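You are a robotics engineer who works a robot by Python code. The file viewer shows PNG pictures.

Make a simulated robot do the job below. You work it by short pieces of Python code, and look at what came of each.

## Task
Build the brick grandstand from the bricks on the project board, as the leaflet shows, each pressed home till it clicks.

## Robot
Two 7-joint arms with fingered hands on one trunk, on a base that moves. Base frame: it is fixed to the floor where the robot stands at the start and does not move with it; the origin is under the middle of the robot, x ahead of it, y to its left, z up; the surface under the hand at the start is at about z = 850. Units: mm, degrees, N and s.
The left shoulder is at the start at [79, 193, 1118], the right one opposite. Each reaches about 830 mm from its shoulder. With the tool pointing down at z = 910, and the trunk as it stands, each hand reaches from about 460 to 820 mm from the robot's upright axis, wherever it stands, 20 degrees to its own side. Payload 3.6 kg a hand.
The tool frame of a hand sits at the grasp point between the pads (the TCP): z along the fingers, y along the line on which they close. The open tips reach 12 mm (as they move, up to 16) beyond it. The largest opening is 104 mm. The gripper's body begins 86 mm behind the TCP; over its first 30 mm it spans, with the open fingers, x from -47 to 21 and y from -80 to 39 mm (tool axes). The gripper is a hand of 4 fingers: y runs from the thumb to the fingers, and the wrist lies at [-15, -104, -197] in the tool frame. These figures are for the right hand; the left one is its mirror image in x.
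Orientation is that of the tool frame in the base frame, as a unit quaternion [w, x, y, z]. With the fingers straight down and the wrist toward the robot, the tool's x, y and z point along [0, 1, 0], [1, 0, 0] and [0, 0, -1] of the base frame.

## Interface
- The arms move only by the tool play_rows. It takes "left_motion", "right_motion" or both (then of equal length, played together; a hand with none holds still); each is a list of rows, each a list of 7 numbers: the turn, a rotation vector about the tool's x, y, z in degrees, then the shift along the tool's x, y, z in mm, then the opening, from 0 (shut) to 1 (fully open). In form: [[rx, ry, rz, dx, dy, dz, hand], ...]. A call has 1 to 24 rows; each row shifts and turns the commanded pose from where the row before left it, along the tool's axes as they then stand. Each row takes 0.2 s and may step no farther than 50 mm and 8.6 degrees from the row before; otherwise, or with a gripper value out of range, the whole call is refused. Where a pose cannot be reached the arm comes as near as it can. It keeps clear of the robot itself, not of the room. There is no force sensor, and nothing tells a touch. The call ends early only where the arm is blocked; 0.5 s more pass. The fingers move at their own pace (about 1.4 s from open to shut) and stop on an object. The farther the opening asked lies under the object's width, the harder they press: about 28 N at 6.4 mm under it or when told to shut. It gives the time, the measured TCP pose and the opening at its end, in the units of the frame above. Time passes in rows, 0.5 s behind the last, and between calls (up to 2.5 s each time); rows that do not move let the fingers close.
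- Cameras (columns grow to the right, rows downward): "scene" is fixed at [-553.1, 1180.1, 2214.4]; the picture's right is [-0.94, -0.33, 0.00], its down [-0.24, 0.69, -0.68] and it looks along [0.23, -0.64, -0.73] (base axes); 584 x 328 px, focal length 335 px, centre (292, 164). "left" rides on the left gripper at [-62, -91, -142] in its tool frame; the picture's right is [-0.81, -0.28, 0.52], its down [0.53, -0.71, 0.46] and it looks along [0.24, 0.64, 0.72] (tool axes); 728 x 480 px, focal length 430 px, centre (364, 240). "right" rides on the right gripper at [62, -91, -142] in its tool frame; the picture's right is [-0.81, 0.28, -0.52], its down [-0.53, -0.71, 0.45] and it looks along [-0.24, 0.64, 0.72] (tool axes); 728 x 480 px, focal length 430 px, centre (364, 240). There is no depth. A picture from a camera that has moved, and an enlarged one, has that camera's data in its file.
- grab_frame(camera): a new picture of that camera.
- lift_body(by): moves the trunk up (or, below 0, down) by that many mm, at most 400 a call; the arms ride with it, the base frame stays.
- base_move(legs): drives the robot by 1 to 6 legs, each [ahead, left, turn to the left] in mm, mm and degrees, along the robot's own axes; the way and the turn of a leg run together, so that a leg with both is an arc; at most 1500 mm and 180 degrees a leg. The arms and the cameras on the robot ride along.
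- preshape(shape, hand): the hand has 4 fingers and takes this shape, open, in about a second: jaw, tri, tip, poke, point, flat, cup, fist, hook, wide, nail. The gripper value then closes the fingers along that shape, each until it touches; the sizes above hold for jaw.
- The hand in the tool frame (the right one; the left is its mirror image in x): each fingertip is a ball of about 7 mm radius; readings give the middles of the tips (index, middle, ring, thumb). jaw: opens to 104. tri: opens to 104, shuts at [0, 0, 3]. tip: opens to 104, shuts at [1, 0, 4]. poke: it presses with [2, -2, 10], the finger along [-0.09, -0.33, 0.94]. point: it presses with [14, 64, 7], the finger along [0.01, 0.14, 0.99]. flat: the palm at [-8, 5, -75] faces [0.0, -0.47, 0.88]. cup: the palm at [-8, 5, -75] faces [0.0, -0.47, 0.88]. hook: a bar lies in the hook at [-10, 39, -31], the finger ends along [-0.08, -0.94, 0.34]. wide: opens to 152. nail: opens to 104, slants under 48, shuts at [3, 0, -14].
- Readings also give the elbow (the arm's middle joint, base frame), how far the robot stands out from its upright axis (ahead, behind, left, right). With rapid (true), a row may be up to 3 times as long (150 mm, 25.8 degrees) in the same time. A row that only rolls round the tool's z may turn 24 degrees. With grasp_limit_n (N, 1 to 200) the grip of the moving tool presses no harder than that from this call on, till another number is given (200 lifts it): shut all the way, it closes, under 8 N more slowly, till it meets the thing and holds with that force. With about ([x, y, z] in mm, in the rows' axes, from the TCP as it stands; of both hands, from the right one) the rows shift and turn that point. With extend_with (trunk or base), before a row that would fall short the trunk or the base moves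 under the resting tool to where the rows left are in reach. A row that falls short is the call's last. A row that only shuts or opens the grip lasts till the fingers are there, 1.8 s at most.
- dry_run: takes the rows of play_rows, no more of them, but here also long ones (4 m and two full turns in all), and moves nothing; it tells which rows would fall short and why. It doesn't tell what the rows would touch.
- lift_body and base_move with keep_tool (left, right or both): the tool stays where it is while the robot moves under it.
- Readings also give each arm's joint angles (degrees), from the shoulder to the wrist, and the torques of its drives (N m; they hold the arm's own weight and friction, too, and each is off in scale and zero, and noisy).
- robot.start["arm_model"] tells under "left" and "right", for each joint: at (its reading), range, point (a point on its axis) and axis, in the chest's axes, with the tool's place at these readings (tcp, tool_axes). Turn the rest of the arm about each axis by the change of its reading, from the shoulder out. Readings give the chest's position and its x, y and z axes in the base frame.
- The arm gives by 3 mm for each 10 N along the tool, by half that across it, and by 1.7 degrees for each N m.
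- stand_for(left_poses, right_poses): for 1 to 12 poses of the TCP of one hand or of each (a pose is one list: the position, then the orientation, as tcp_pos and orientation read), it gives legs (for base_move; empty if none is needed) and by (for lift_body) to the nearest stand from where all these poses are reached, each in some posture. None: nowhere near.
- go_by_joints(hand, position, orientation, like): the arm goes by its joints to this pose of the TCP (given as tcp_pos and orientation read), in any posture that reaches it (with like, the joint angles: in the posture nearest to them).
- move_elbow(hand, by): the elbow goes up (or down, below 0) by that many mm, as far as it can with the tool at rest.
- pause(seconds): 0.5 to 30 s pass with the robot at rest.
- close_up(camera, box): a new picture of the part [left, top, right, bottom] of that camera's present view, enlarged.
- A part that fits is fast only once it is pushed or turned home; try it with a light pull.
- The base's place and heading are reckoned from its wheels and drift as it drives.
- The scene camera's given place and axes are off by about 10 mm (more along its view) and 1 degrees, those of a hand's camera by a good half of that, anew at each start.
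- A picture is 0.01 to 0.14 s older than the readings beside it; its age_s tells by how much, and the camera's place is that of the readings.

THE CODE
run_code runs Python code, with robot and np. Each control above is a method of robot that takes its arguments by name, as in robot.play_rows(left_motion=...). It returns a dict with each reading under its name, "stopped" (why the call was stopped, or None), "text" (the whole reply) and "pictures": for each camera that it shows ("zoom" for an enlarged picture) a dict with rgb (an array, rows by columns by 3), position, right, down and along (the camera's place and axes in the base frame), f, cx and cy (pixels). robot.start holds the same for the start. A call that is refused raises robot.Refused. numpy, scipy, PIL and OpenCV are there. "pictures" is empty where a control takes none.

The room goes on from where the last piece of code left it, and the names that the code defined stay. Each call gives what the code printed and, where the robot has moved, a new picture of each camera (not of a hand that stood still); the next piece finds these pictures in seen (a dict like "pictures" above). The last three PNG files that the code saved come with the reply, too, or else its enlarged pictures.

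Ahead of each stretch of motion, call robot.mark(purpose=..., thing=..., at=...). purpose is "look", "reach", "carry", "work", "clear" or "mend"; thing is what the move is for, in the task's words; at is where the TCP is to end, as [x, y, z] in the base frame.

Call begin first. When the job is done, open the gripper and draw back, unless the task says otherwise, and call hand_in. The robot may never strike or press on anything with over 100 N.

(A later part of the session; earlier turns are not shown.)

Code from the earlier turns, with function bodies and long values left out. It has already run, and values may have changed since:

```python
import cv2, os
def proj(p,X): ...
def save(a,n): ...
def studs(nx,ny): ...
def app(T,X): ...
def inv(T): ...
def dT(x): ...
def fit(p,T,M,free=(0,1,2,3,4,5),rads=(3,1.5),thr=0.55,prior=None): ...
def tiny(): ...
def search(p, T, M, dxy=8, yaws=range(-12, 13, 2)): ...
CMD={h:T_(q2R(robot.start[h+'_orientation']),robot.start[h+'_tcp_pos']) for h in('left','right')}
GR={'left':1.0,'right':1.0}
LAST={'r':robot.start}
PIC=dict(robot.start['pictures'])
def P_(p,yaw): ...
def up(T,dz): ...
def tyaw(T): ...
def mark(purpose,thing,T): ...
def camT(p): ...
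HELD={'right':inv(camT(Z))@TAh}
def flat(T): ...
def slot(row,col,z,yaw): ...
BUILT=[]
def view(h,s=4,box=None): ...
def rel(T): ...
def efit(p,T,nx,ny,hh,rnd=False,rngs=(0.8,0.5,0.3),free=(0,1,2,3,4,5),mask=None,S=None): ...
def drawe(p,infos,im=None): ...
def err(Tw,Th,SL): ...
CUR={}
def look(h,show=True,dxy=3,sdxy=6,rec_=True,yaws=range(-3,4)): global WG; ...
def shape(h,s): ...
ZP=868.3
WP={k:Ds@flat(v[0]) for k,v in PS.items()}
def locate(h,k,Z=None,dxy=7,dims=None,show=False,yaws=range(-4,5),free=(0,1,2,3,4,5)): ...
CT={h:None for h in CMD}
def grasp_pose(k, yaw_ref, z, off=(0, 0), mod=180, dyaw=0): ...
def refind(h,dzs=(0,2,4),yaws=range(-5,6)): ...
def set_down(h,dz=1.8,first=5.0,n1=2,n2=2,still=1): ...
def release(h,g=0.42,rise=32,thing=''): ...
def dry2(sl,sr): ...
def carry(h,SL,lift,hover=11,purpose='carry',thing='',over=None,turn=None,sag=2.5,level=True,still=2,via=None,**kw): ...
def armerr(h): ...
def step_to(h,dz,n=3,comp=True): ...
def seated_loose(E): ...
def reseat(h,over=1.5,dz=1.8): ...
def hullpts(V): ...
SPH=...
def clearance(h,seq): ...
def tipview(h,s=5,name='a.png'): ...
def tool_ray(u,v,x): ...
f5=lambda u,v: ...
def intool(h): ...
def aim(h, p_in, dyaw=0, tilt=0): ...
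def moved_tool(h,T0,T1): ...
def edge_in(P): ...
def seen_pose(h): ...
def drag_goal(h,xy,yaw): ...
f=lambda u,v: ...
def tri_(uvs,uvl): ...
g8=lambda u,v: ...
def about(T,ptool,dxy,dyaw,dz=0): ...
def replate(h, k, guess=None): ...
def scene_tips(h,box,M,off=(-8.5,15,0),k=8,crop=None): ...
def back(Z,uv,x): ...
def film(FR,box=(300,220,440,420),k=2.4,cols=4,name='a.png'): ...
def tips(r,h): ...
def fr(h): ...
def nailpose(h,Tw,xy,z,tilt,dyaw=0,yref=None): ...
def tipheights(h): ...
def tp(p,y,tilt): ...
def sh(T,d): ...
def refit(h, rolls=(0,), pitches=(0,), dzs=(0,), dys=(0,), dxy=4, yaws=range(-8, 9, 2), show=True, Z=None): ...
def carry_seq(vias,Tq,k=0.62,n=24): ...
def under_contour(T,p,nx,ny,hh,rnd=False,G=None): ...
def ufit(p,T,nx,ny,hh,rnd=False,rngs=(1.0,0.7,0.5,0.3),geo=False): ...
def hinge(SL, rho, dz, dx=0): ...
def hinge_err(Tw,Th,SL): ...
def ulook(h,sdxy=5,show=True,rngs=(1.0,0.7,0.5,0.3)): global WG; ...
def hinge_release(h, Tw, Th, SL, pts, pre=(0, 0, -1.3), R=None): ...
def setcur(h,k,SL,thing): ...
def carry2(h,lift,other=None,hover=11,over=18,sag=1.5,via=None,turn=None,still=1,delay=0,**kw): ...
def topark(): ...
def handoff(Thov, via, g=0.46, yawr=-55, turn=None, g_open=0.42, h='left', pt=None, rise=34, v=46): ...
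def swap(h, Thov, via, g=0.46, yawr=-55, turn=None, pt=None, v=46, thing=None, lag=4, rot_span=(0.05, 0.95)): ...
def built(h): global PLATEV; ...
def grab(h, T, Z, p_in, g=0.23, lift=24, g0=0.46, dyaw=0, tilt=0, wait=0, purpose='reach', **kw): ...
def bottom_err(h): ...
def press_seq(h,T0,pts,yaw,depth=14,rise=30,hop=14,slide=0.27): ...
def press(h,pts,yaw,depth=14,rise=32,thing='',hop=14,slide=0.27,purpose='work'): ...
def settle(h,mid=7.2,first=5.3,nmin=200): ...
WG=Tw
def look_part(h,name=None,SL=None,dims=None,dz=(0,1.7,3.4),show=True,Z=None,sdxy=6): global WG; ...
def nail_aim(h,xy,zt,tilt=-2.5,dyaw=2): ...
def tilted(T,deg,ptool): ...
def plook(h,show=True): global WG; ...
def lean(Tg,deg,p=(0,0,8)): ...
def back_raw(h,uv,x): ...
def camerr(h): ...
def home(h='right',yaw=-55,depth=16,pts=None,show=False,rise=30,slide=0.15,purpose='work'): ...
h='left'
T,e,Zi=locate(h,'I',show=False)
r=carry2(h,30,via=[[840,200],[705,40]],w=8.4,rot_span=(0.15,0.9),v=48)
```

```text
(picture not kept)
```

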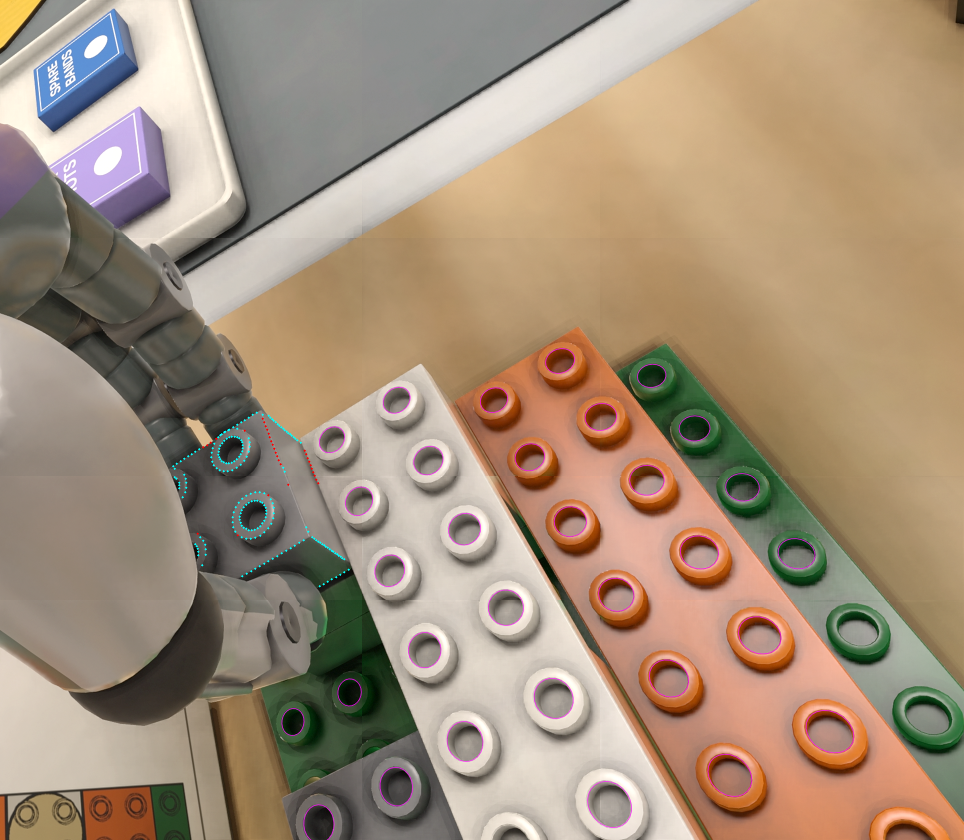

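```python
reseat(h,over=2.0); look(h,dxy=0,show=False); print(bottom_err(h).round(2))
```

```text
t 306.3 left tcp [ 668.5 -292.8  918.2] yaw -96.1 | meas-cmd [-1.2  1.9  3.1] rot [-0.3  0.3  0.1] | w 30.5 stopped None
plate pos [ 646.8  -228.46  868.82] yaw -6.29 tilt(x,y) [-0.12 -0.01] 31 0.09 | held n 233 slip d [-0.08 -0.08 -0.08] rot [ 1.13 -0.07 -0.09]
   ERR d [-0.05  0.04  3.41] rot [-0.   -0.76  0.18] | torq [16.25, -0.01, 5.63, -0.45, 0.14, 0.54, -0.03]
[0.26 0.04 3.41]
at 306 s; pictures: scene, _.png
```

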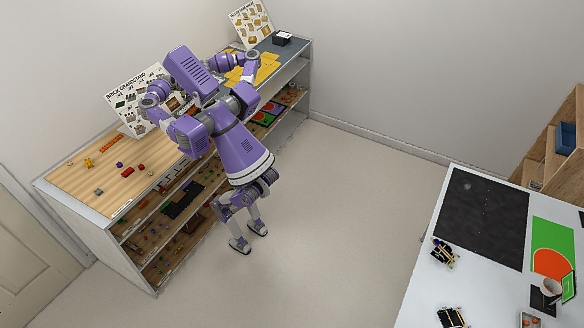

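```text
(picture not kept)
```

```python
release('left',g=0.39,thing='grey 2x2 brick')
TgH,_=grasp_pose('H',-12,870,off=(2,0),mod=90); print(TgH[:3,3],tyaw(TgH))
r=swap('left',up(TgH,45),[[680,0,960]],thing='grey 2x2 brick',lag=6,yawr=-50)
if r:
    Tw,T=look_part('right',dz=(2.5,3.5),show=True); E=err(Tw,T,CUR['right']['SL'])
    if np.abs(E[:2,3]).max()<0.7 and E[2,3]<3.9 and home('right',yaw=-50,depth=14,slide=0.1,show=True): built('right')
```

```text
[742.43223022 489.43231195 870.        ] -12.231846963025692
21 21 leaflet 58 wall 221 | leaflet 65 wall 241
t 312.9 left tcp [740.9 489.5 917.5] yaw -12.5 | meas-cmd [-1.5  0.1  2.5] rot [-0.3  0.2 -0.3] | w 46.1 stopped None
t 312.9 right tcp [ 668.1 -293.8  964.6] yaw -50.0 | meas-cmd [ 0.6 -0.   2.4] rot [-0.   0.5 -0. ] | w 0.0 stopped None
plate pos [ 644.51 -226.06  868.37] yaw -6.30 tilt(x,y) [-0.13  0.02] 30 0.13 | part n 332  ERR d [-0.17  0.08  3.62] rot [ 0.2  -0.22 -0.1 ]
t 314.8 right tcp [ 666.5 -296.3  932.2] yaw -50.1 | meas-cmd [ 0.6 -3.6 15.5] rot [-0.2 -0.9 -0.1] | w 0.0 stopped None
F [ 2.3 -5.8 24.3] [3.2, -2.7, 1.8]
plate pos [ 643.26 -225.98  869.1 ] yaw -6.24 tilt(x,y) [-0.1   0.13] 32 0.22 | part n 354  ERR d [-0.07  0.51  0.73] rot [ 0.39  0.51 -0.14]
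NOT seated
at 316 s; pictures: scene, right, left, a.png
```

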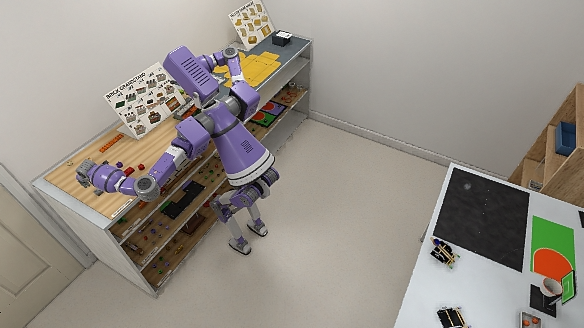

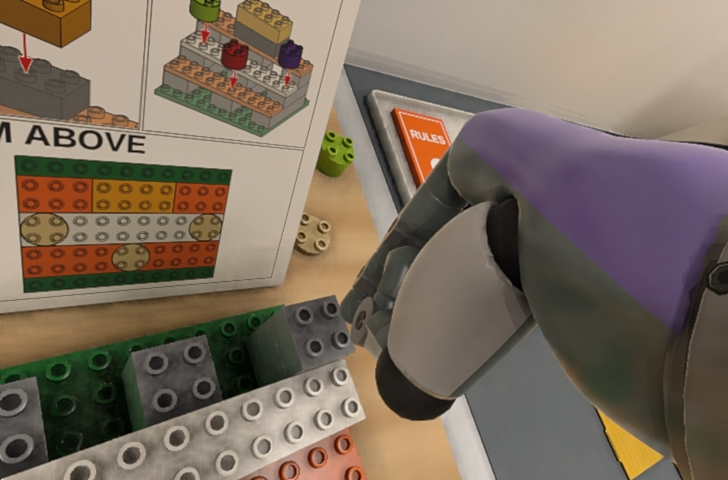

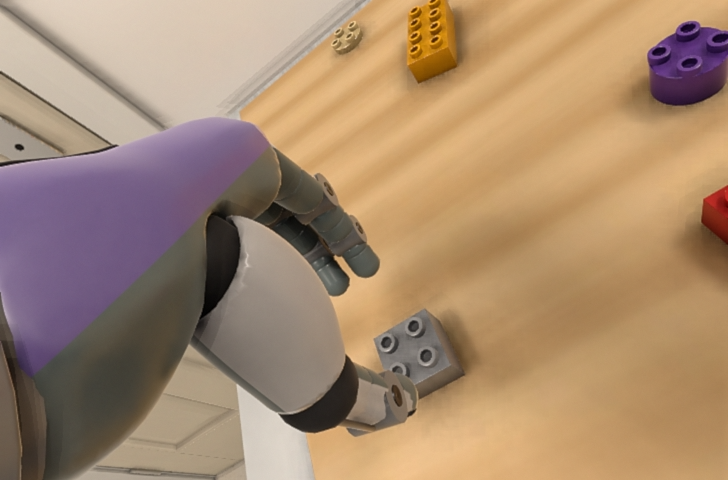

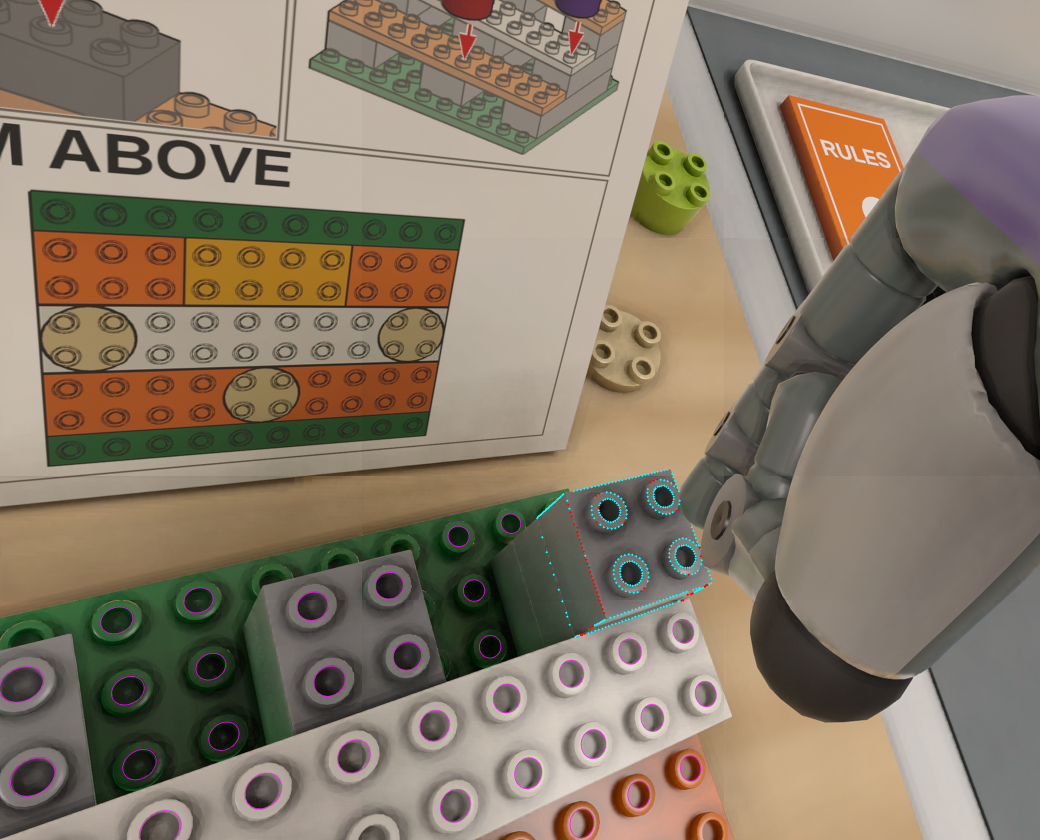

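```python
Tw,T=look_part('right',dz=(0,1.7,3.4),show=True)
Z=CUR['right']['Z']
W=flat(WG); W[2,3]=ZP
uv=proj(Z,app(Tw@CUR['right']['SL'],np.array([[0,0,0],[0,0,-19.2]])))
print(uv,Z['rgb'].shape)
c=uv.mean(0).astype(int)
im=Z['rgb'][max(c[1]-330,0):c[1]+330,max(c[0]-400,0):c[0]+400]
save(np.clip(255*(im/255.)**0.7,0,255).astype(np.uint8),'b.png')
```

```text
plate pos [ 643.26 -225.98  869.09] yaw -6.24 tilt(x,y) [-0.1   0.13] 32 0.22 | part n 348  ERR d [-0.07  0.52  0.74] rot [ 0.39  0.52 -0.14]
[[1296.47842685 1067.90060182]
 [1230.2428073  1112.90790245]] (1680, 2080, 3)
at 316 s; pictures: a.png, b.png
```

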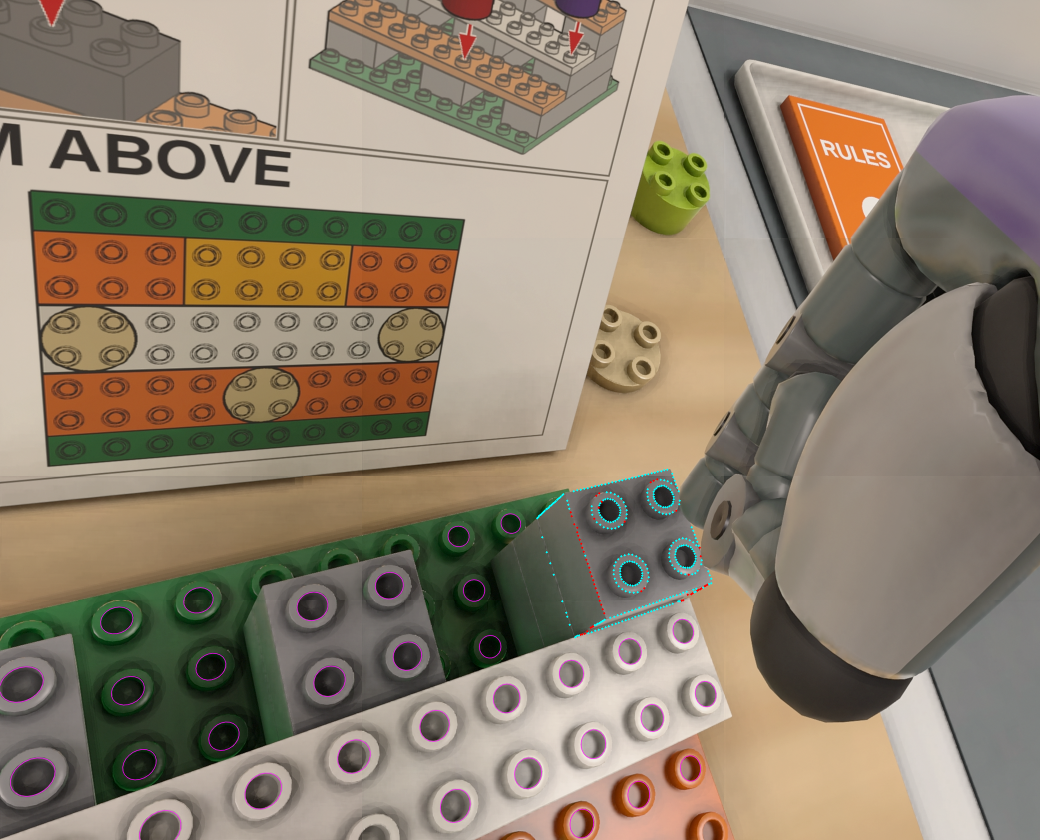

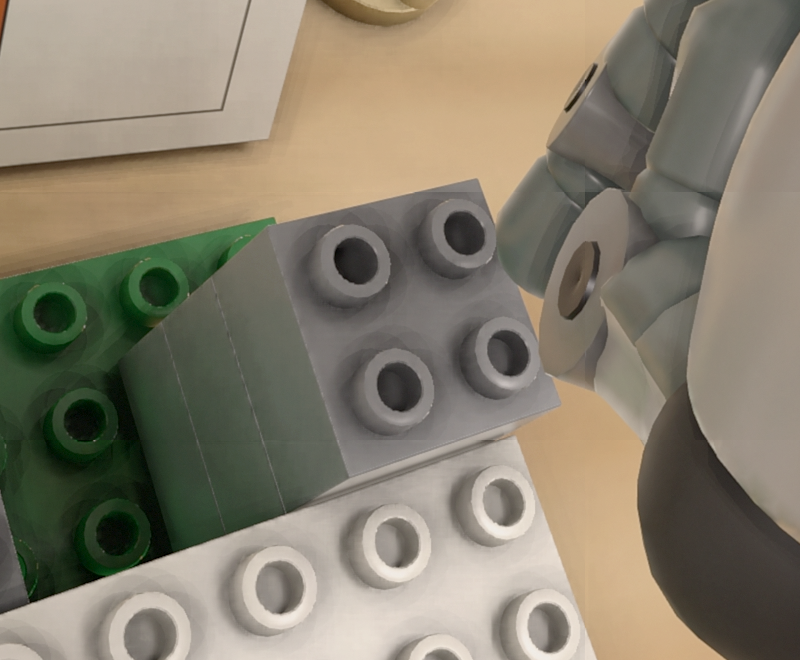

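```python
c=CUR['right']; Z=c['Z']
for d in (0,0.4,0.8):
    T,e=efit(Z,Tw@up(c['SL'],d),2,2,19.2,False,rngs=(0.6,0.45,0.3),free=(2,))
    print(d,e['n'],rel(err(Tw,T,c['SL'])))
    T,e=efit(Z,Tw@up(c['SL'],d),2,2,19.2,False,rngs=(0.6,0.45,0.3),free=(0,1,2))
    print(d,e['n'],rel(err(Tw,T,c['SL'])))
r=robot.close_up(camera='right',box=[235,290,356,370])
im=r['pictures']['zoom']['rgb']
save(np.clip(255*(im/255.)**0.65,0,255).astype(np.uint8),'b.png')
```

```text
0 282 d [-0.   -0.   -0.05] rot [-0.  0. -0.]
0 313 d [-0.04  0.33  0.43] rot [-0.  0. -0.]
0.4 282 d [ 0.   -0.   -0.05] rot [-0.  0. -0.]
0.4 310 d [-0.04  0.32  0.42] rot [-0.  0. -0.]
0.8 283 d [-0.   -0.   -0.05] rot [-0.  0. -0.]
0.8 308 d [-0.04  0.32  0.42] rot [-0.  0. -0.]
at 316 s; pictures: b.png
```

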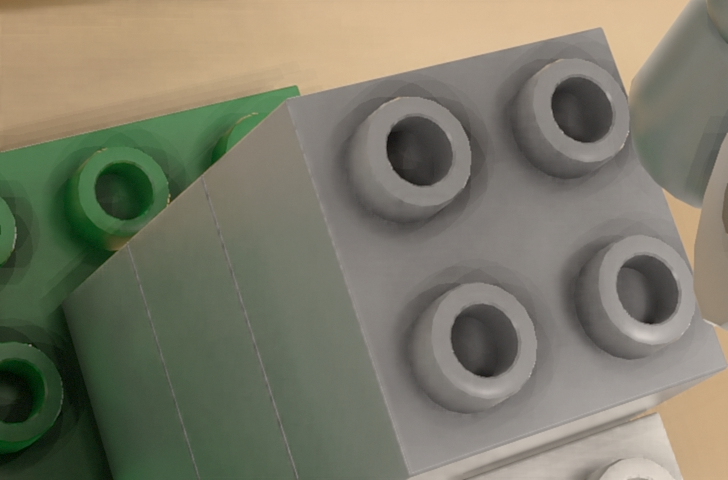

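```python
built('right'); print([b[0] for b in BUILT])
print(CUR['right']['SL'].round(1))
setcur('left','H',slot(5.5,4.5,57.6,-90),'grey 2x2 brick')
T,e,Z=locate('left','H',show=True); print(CMD['left'][:3,3],tyaw(CMD['left']),GR)
```

```text
['A', 'B', 'C', 'O1', 'F', 'E', 'D', 'W', 'I']
[[  0.    1.    0.   32. ]
 [ -1.    0.   -0.  -64. ]
 [ -0.    0.    1.   57.6]
 [  0.    0.    0.    1. ]]
H pos [742.18 491.57 881.35] yaw -12.32 tilt(x,y) [ 0.26 -0.07] studs 3 edges 346 moved [-0.7  0.2 -0.1]
[742.43223022 489.43231195 915.        ] -12.231846963025719 {'left': np.float64(0.46), 'right': np.float64(1.0)}
at 316 s; pictures: b.png
```

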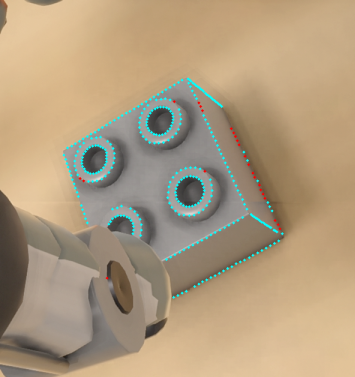

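```python
print(SPH.round(0).tolist())
r=robot.grab_frame(camera='left'); p=r['pictures']['left']
im=p['rgb'].copy()
# draw a y-z grid in the plane of the index finger (tool x=-6)
Tt=camT(p)@inv(CT['left']) 
for y in range(20,61,10):
    P=np.array([[-6,y,z] for z in np.linspace(-40,10,20)]); uv=proj(p,app(Tt,P))
    cv2.polylines(im,[uv.astype(np.int32)],False,(0,255,255) if y!=50 else (255,0,0),1)
for z in range(-40,11,10):
    P=np.array([[-6,y,z] for y in np.linspace(20,60,20)]); uv=proj(p,app(Tt,P))
    cv2.polylines(im,[uv.astype(np.int32)],False,(0,255,255) if z!=0 else (255,0,0),1)
print(LAST['r']['left_fingertips'])
save(cv2.resize(im[60:400,200:600],None,fx=2.5,fy=2.5,interpolation=cv2.INTER_CUBIC),'b.png')
```

```text
[[-11.0, 25.0, -12.0, 26.0], [-11.0, 30.0, -45.0, 34.0], [-12.0, -10.0, -90.0, 45.0], [0.0, -45.0, -45.0, 25.0], [0.0, -25.0, -8.0, 15.0], [62.0, -91.0, -142.0, 32.0], [-15.0, -104.0, -197.0, 65.0], [-15.0, -55.0, -140.0, 50.0]]
[[-6.0, 30.7, 4.0], [11.0, 30.7, 3.4], [26.7, 30.6, -0.2], [0.8, -31.0, 2.6]]
at 316 s; pictures: b.png
```

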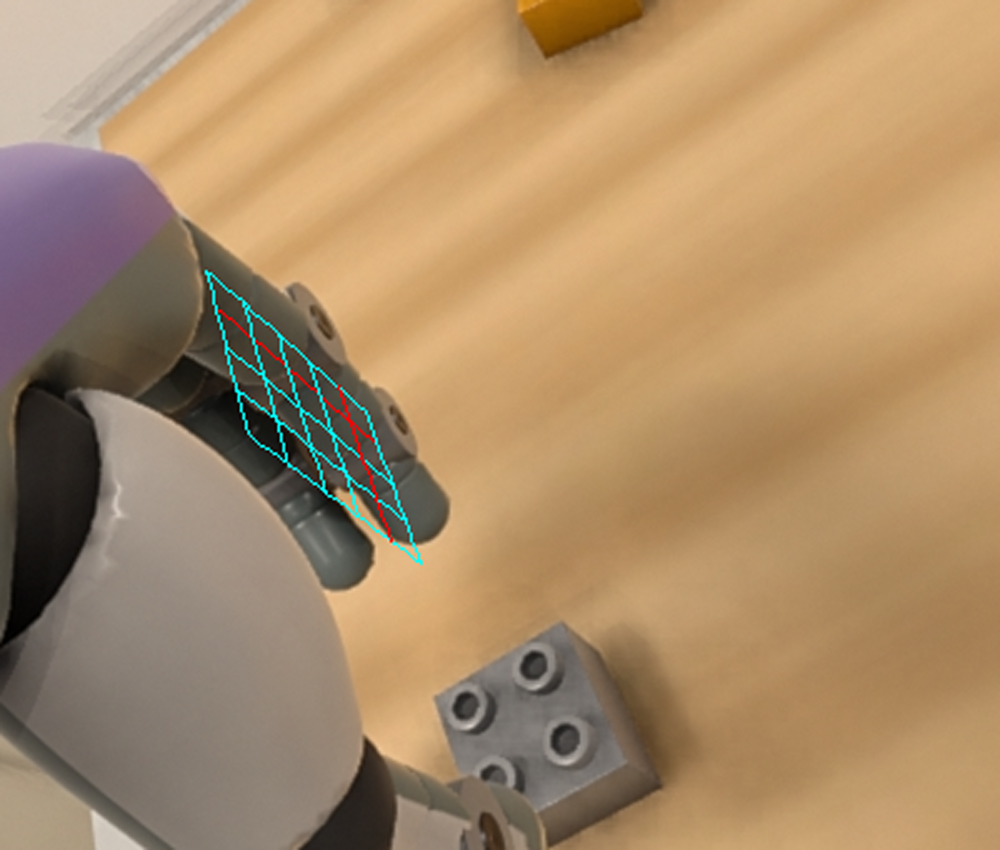

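```python
r=robot.grab_frame(camera='scene'); p=r['pictures']['scene']
uv=proj(p,app(CMD['left'],np.array([[0,0,-30.]])))[0]
r=robot.close_up(camera='scene',box=[int(uv[0]-25),int(uv[1]-18),int(uv[0]+25),int(uv[1]+18)]); z=r['pictures']['zoom']
im=cv2.resize(z['rgb'],None,fx=2,fy=2,interpolation=cv2.INTER_CUBIC); im=np.clip(255*(im/255.)**0.7,0,255).astype(np.uint8)
print(z['rgb'].shape)
for P in [[-6,30.7,4],[11,30.7,3.4],[26.7,30.6,0],[0.8,-31,2.6],[26.7,50,0],[26.7,50,-20],[26.7,50,-40],[26.7,30.6,-20],[26.7,30.6,-40]]:
    u=proj(z,app(CMD['left'],np.array([P],float)))[0]*2; cv2.circle(im,(int(u[0]),int(u[1])),3,(255,0,0),-1)
save(im,'b.png')
```

```text
(328, 584, 3)
at 316 s; pictures: b.png
```

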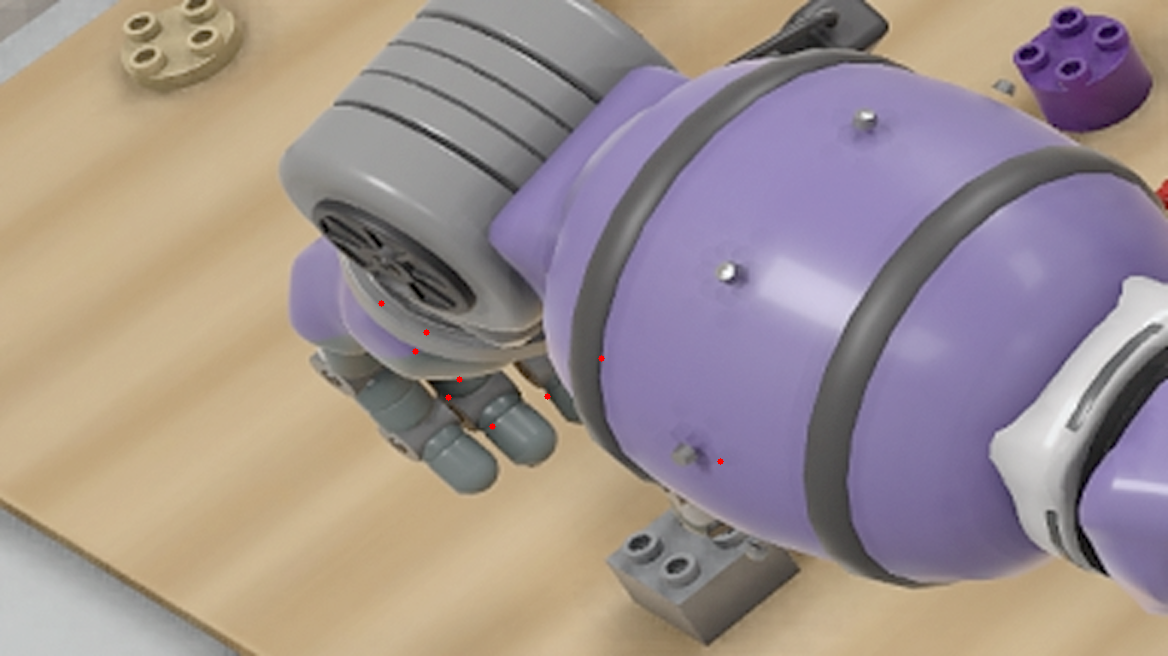

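```python
Th=grab('left',T,Z,[2,0,-11.5],g=0.235,grasp_limit_n=10)
```

```text
t 318.3 left tcp [740.4 491.3 871.6] yaw -12.1 | meas-cmd [-1.1  1.9  5.9] rot [-0.2  0.  -0.2] | w 33.6 stopped None
t 319.3 w 29.2 idx [-5.3, 21.5, 3.6] th [0.4, -20.0, 2.0] ring z 0.5
held n 247 in tool [ 1.8  1.1 -9.4] rot [1.5 0.3 1.1] [[-5.3, 21.5, 3.6], [11.1, 21.8, 3.9], [27.2, 16.5, 0.5], [0.4, -20.0, 2.0]]
at 319 s; pictures: scene, left, a.png
```

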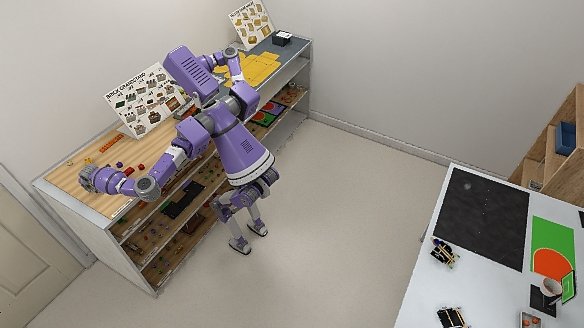

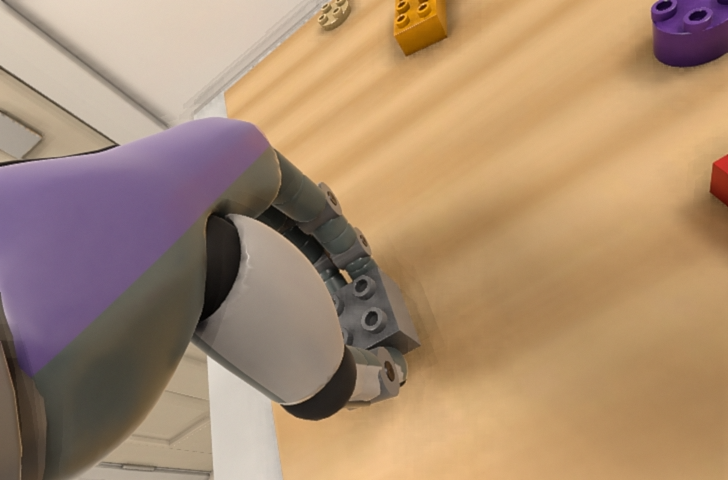

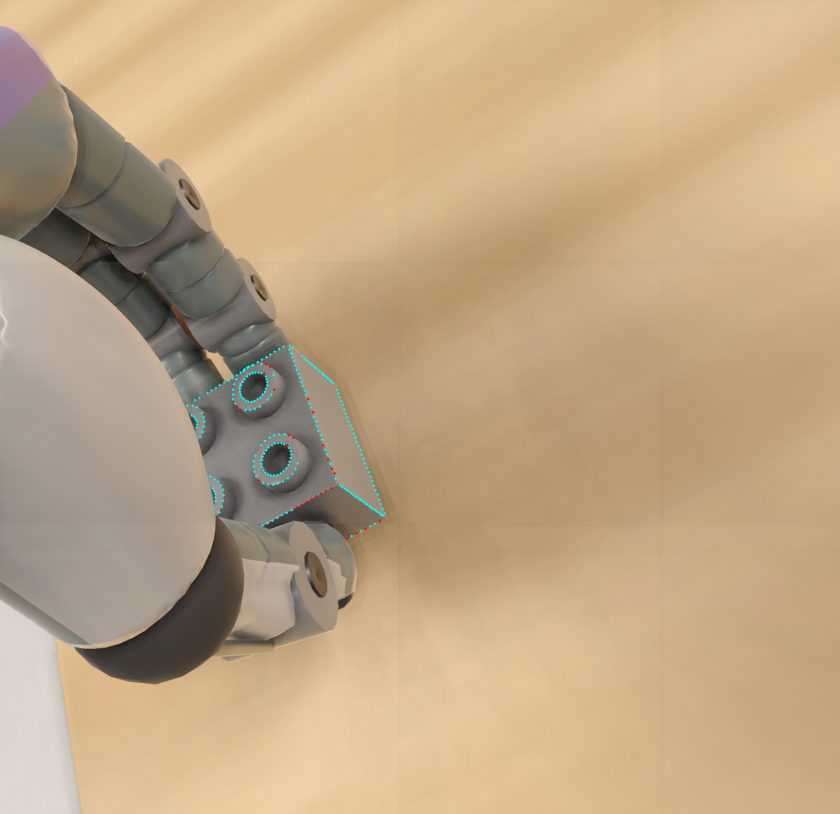

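```python
r=carry2('left',60,other=topark(),via=[[725,300],[705,40]],w=8.4)
if r is not None:
    refind('left'); look('left',dxy=0)
```

```text
23 rows, goal [ 673.3 -228.4  916.4] yaw -95.1 leaflet 54 wall 228
t 324.1 left tcp [ 670.4 -226.9  929.5] yaw -95.4 | meas-cmd [-2.9  1.5  0.6] rot [ 0.2  0.1 -0.3] | w 29.2 stopped None
t 324.1 right tcp [ 590.8 -408.7  964.4] yaw -54.8 | meas-cmd [0.8 1.3 4.4] rot [0.2 0.1 0.2] | w 0.0 stopped None
refind n 230 d [ 0.09  1.31 -2.68] rot [-3.72  0.51  0.77] in tool [ 3.1  1.2 -6.8]
plate pos [ 645.39 -228.27  868.34] yaw -6.33 tilt(x,y) [-0.07  0.03] 51 0.2 | held n 227 slip d [ 0. -0. -0.] rot [ 0.    0.01 -0.01]
   ERR d [-2.58  1.45 11.23] rot [0.81 3.99 0.49] | torq [16.84, 0.49, 6.81, -0.58, 0.16, 0.76, 0.0]
at 324 s; pictures: scene, right, left, a.png
```

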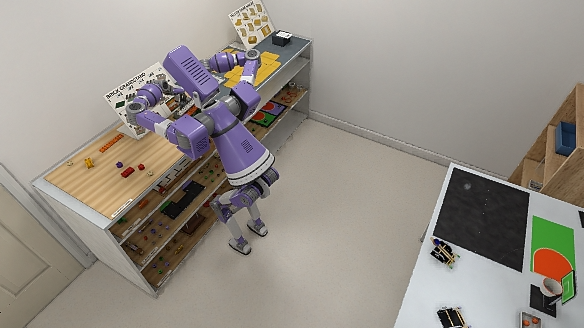

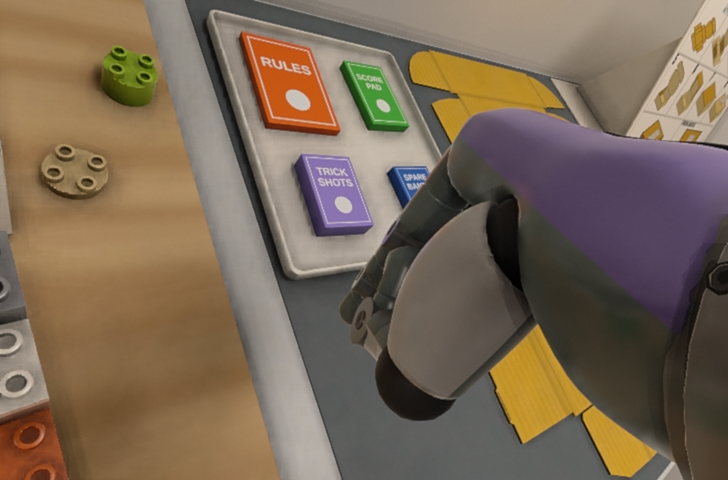

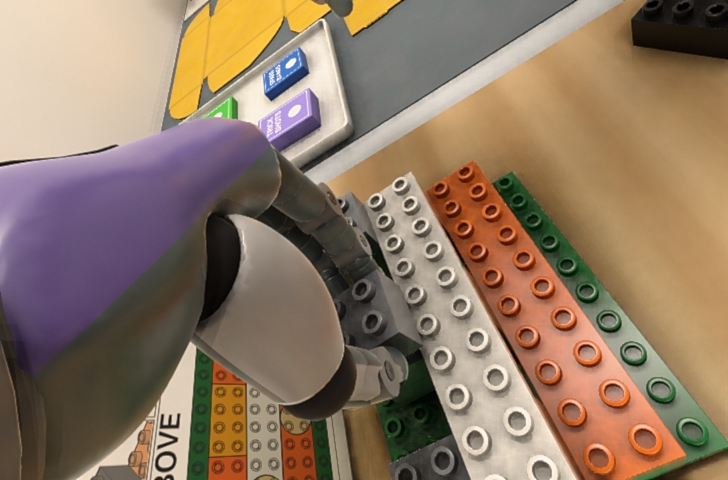

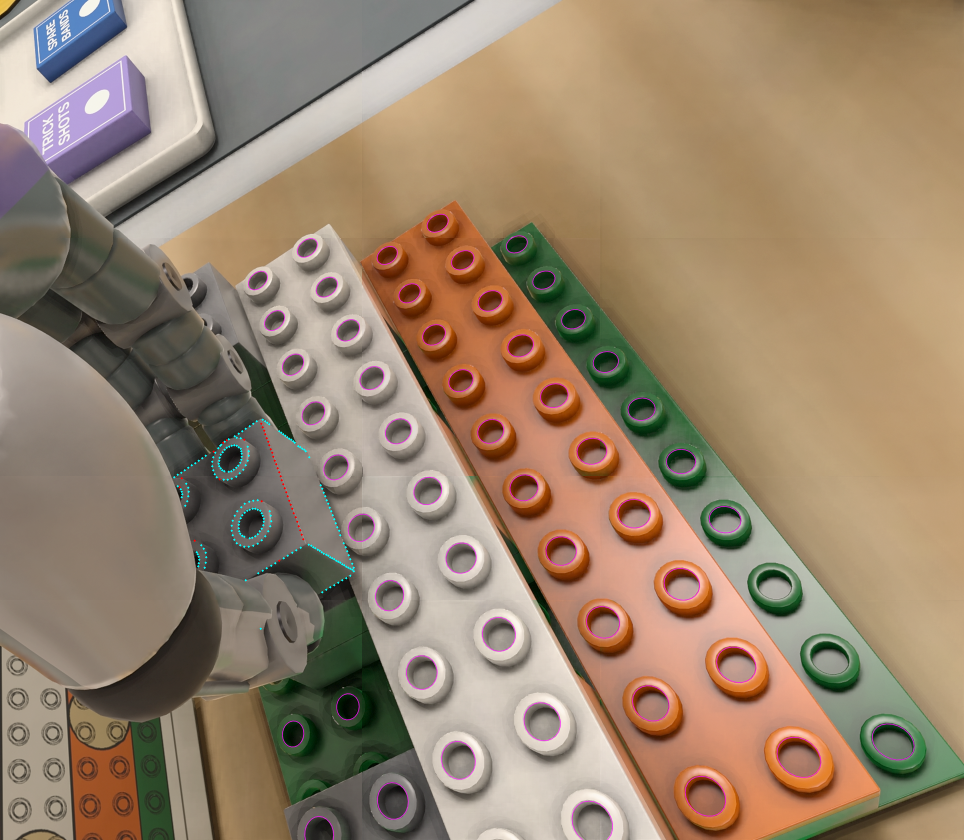

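```python
c=CUR['left']; Z=view('left',6,[320,250,441,370])
def showfit(Z,e,fx=1.3,name='b.png'):
    a=drawe(Z,[e],np.clip(255*(Z['rgb']/255.)**0.6,0,255).astype(np.uint8)); save(cv2.resize(a,None,fx=fx,fy=fx,interpolation=cv2.INTER_CUBIC),name)
T0=camT(Z)@HELD['left']; res=[]
ray_=(T0[:3,3]-Z['position']); ray_/=np.linalg.norm(ray_)
for d in (-3,-1.5,0,1.5):
  for rx in (-2,0,2,4):
    T1=T0@dT(np.array([0,0,0,np.radians(rx),0,0])); T1[:3,3]+=d*ray_
    T,e=efit(Z,T1,2,2,19.2,False,rngs=(1.0,0.7,0.45,0.3)); res.append((e['n'],T,e))
    print(d,rx,e['n'],rel(err(WG,T,c['SL'])))
res.sort(key=lambda x:-x[0]); showfit(Z,res[0][2]); print(LAST['r']['left_fingertips'])
```

```text
-3 -2 223 d [-2.56  1.42 11.19] rot [0.78 4.03 0.52]
-3 0 223 d [-2.56  1.42 11.19] rot [0.78 4.03 0.52]
-3 2 223 d [-2.56  1.42 11.19] rot [0.78 4.03 0.52]
-3 4 223 d [-2.56  1.42 11.19] rot [0.78 4.03 0.52]
-1.5 -2 222 d [-2.56  1.42 11.19] rot [0.78 4.03 0.52]
-1.5 0 223 d [-2.56  1.42 11.19] rot [0.78 4.03 0.52]
-1.5 2 223 d [-2.56  1.42 11.19] rot [0.78 4.03 0.52]
-1.5 4 223 d [-2.56  1.42 11.19] rot [0.78 4.03 0.52]
0 -2 223 d [-2.56  1.42 11.19] rot [0.78 4.03 0.52]
0 0 223 d [-2.56  1.42 11.19] rot [0.78 4.03 0.52]
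0 2 223 d [-2.56  1.42 11.19] rot [0.78 4.03 0.52]
0 4 223 d [-2.56  1.42 11.19] rot [0.78 4.03 0.52]
1.5 -2 223 d [-2.56  1.42 11.19] rot [0.78 4.03 0.52]
1.5 0 223 d [-2.56  1.42 11.19] rot [0.78 4.03 0.52]
1.5 2 223 d [-2.56  1.42 11.19] rot [0.78 4.03 0.52]
1.5 4 223 d [-2.56  1.42 11.19] rot [0.78 4.03 0.52]
[[-5.3, 21.5, 3.6], [11.1, 21.8, 3.9], [27.2, 16.5, 0.5], [0.4, -20.0, 2.0]]
at 324 s; pictures: b.png
```

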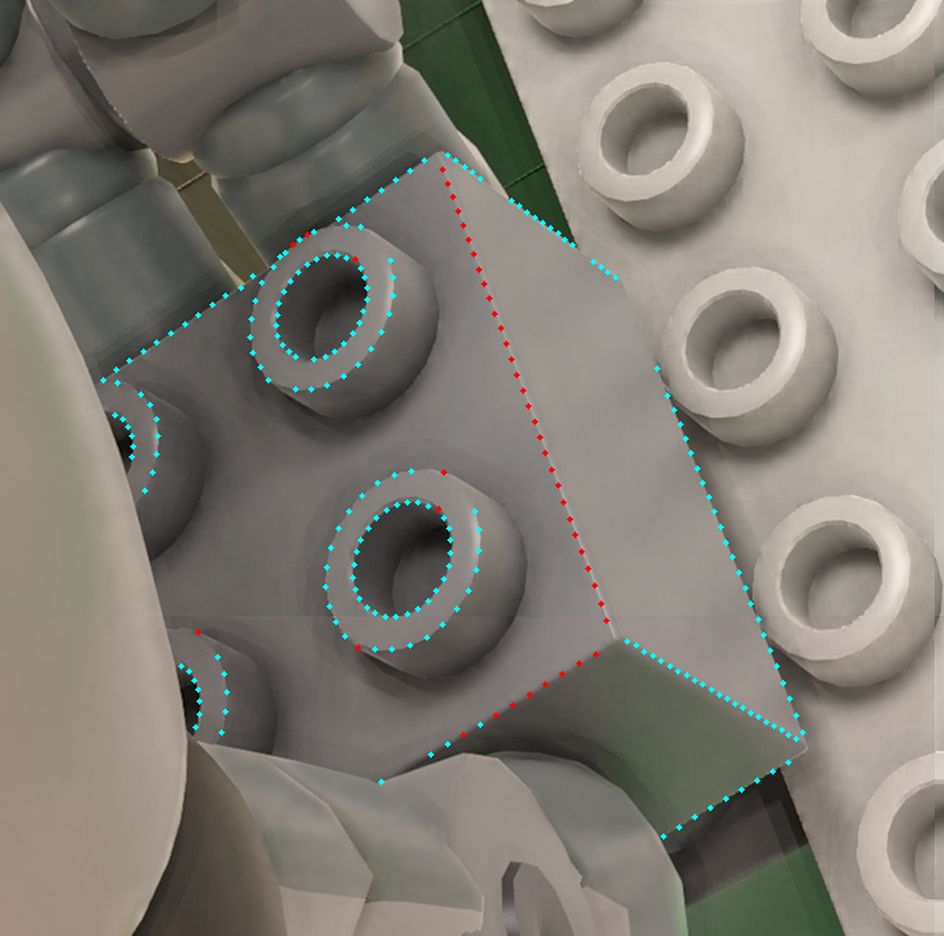

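```python
print(settle('left',mid=7.8,first=6.6,nmin=160))
```

```text
arm err [-2.3  0.6  1. ] k 0
t 325.2 left tcp [ 672.8 -229.   926.5] yaw -96.1 | meas-cmd [-3.5  1.3  1.1] rot [ 0.   0.2 -0.5] | w 27.3 stopped None
plate pos [ 647.02 -229.68  868.71] yaw -6.21 tilt(x,y) [-0.16 -0.01] 51 0.16 | held n 100 slip d [ 2.29  1.65 -3.64] rot [ 0.44  0.97 -0.65]
   ERR d [ 2.25 -1.62  5.  ] rot [ 0.72 -0.48 -0.72] | torq [16.69, 0.08, 6.87, -0.91, 0.24, 0.69, -0.03]
[ 2.45 -1.33  5.  ]
False
at 325 s; pictures: scene, left, _.png
```

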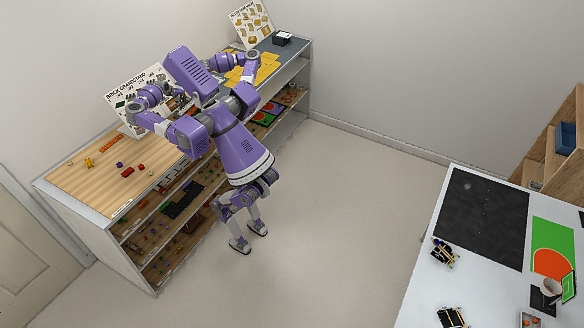

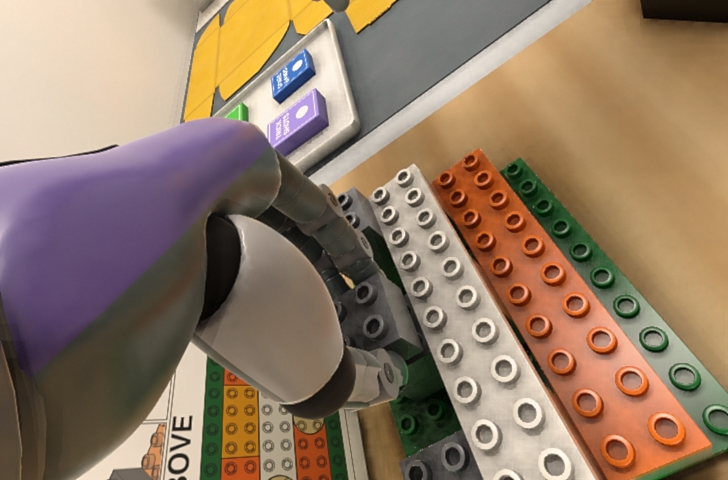

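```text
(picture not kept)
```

```python
print(LAST['r']['left_fingertips'])
c=CUR['left']; Z=view('left',6,[320,250,441,370])
T0=camT(Z)@HELD['left']; res=[]
ray_=(T0[:3,3]-Z['position']); ray_/=np.linalg.norm(ray_)
T1,s=search(Z,T0,studs(2,2),5,range(-4,5))
for d in (-3,-1.5,0,1.5):
  for rx in (-8,-4,0,4):
    T2=T1@dT(np.array([0,0,0,np.radians(rx),0,0])); T2[:3,3]+=d*ray_
    T2,o,rr=fit(Z,T2,studs(2,2),free=(0,1,5),rads=(2,),thr=0.55)
    T,e=efit(Z,T2,2,2,19.2,False,rngs=(1.6,1.0,0.7,0.45,0.3)); res.append((e['n'],T,e))
    print(d,rx,e['n'],rel(err(WG,T,c['SL'])))
res.sort(key=lambda x:-x[0]); showfit(Z,res[0][2])
```

```text
[[-5.8, 19.8, 4.1], [12.0, 21.3, 2.8], [26.8, 16.2, -0.6], [1.1, -20.9, 2.9]]
-3 -8 110 d [0.75 2.22 7.59] rot [-1.69  5.87 -1.76]
-3 -4 232 d [0.68 2.03 8.31] rot [-1.88 -1.66 -1.7 ]
-3 0 231 d [0.68 2.03 8.3 ] rot [-1.89 -1.66 -1.7 ]
-3 4 231 d [0.68 2.03 8.31] rot [-1.88 -1.66 -1.7 ]
-1.5 -8 110 d [0.79 2.14 7.45] rot [-1.72  6.12 -1.74]
-1.5 -4 231 d [0.68 2.03 8.3 ] rot [-1.89 -1.66 -1.7 ]
-1.5 0 231 d [0.67 2.03 8.31] rot [-1.88 -1.66 -1.69]
-1.5 4 231 d [0.68 2.03 8.3 ] rot [-1.89 -1.66 -1.7 ]
0 -8 110 d [0.79 2.14 7.45] rot [-1.73  6.13 -1.75]
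0 -4 232 d [0.68 2.03 8.31] rot [-1.88 -1.66 -1.7 ]
0 0 231 d [0.68 2.03 8.3 ] rot [-1.89 -1.66 -1.7 ]
0 4 231 d [0.68 2.03 8.3 ] rot [-1.89 -1.66 -1.7 ]
1.5 -8 110 d [0.79 2.13 7.45] rot [-1.71  6.12 -1.74]
1.5 -4 231 d [0.68 2.03 8.3 ] rot [-1.89 -1.66 -1.7 ]
1.5 0 231 d [0.68 2.03 8.3 ] rot [-1.89 -1.66 -1.7 ]
1.5 4 231 d [0.68 2.03 8.3 ] rot [-1.89 -1.66 -1.7 ]
at 325 s; pictures: b.png
```

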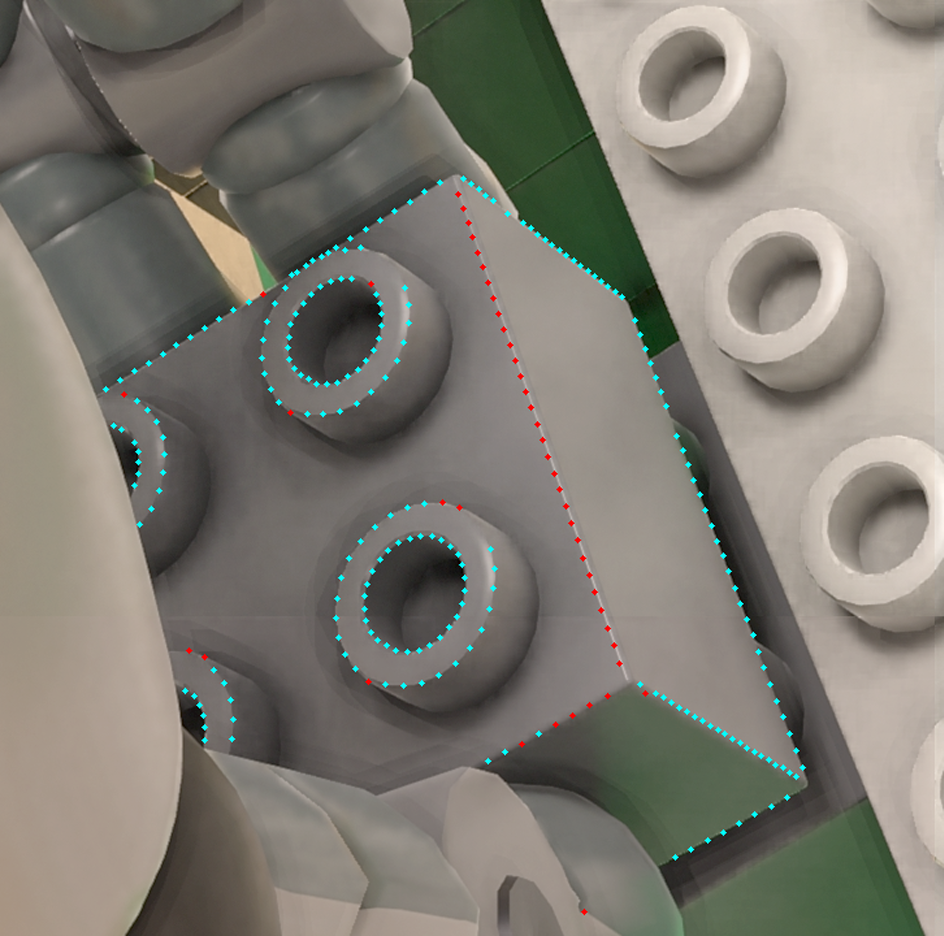

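```python
HELD['left']=inv(camT(Z))@res[0][1]; c['Th']=res[0][1]; print(intool('left')[:3,3].round(1))
old=PIC['right']['rgb'].copy()
r=robot.grab_frame(camera='right'); new=r['pictures']['right']['rgb']
a=np.hstack([old[200:480,0:120],new[200:480,0:120]])
g0=cv2.cvtColor(old[240:480,0:70],cv2.COLOR_RGB2GRAY).astype(np.float32); g1=cv2.cvtColor(new[240:480,0:70],cv2.COLOR_RGB2GRAY).astype(np.float32)
print(cv2.phaseCorrelate(g0,g1))
save(cv2.resize(np.clip(255*(a/255.)**0.7,0,255).astype(np.uint8),None,fx=3,fy=3,interpolation=cv2.INTER_CUBIC),'a.png')
r=robot.close_up(camera='left',box=[280,170,420,300]); im=r['pictures']['zoom']['rgb']
save(np.clip(255*(im/255.)**0.55,0,255).astype(np.uint8),'b.png')
```

```text
[ 3.2 -0.2 -6.5]
((4.971155994201155, -18.85916086543469), 0.14357814336264574)
at 325 s; pictures: a.png, b.png
```

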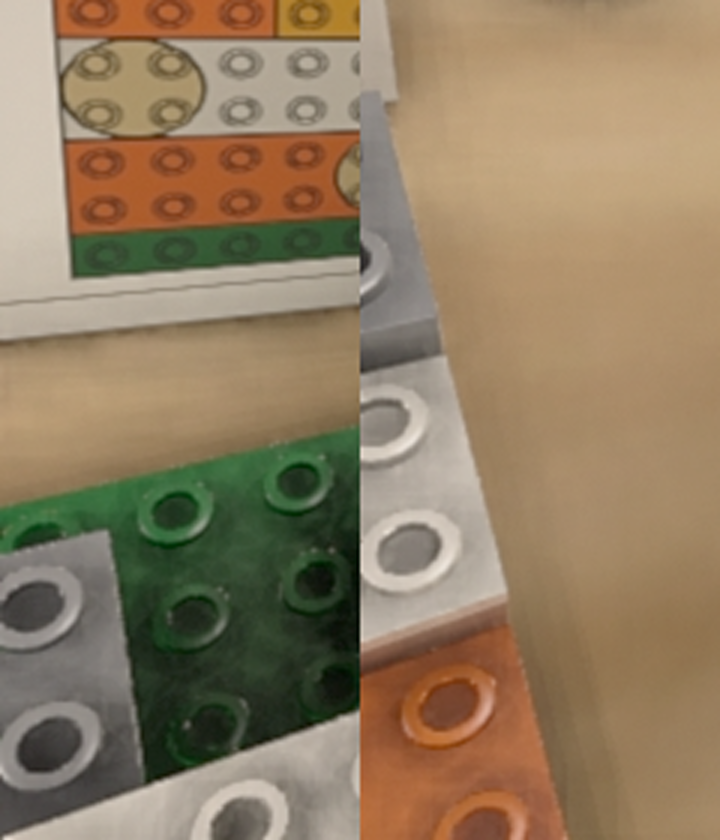

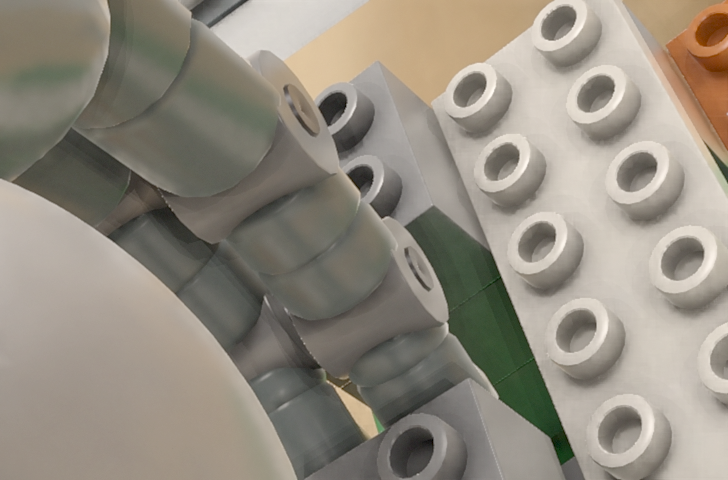

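```python
set_down('left',first=5.6); refind('left',dzs=(0,1.5)); look('left',dxy=0); print(bottom_err('left').round(2),LAST['r']['left_fingertips'])
```

```text
t 326.2 left tcp [ 672.8 -231.1  922.3] yaw -94.2 | meas-cmd [-2.4  0.9  3.3] rot [-0.1  0.  -0.3] | w 27.2 stopped None
refind n 204 d [ 0.91  0.61 -1.43] rot [ 0.15 -0.78 -0.01] in tool [ 3.7  0.8 -5. ]
plate pos [ 645.3  -229.01  868.37] yaw -6.26 tilt(x,y) [-0.13 -0.02] 49 0.12 | held n 204 slip d [-0.02 -0.03  0.04] rot [0.03 0.04 0.  ]
   ERR d [ 0.84 -0.95  1.87] rot [-0.76 -0.39  0.05] | torq [15.58, -0.03, 6.28, -1.02, 0.12, 0.44, -0.09]
[ 1.   -1.26  1.87] [[-5.8, 19.8, 4.1], [12.0, 21.3, 2.8], [26.8, 16.2, -0.6], [1.1, -20.9, 2.9]]
at 326 s; pictures: scene, left, a.png
```

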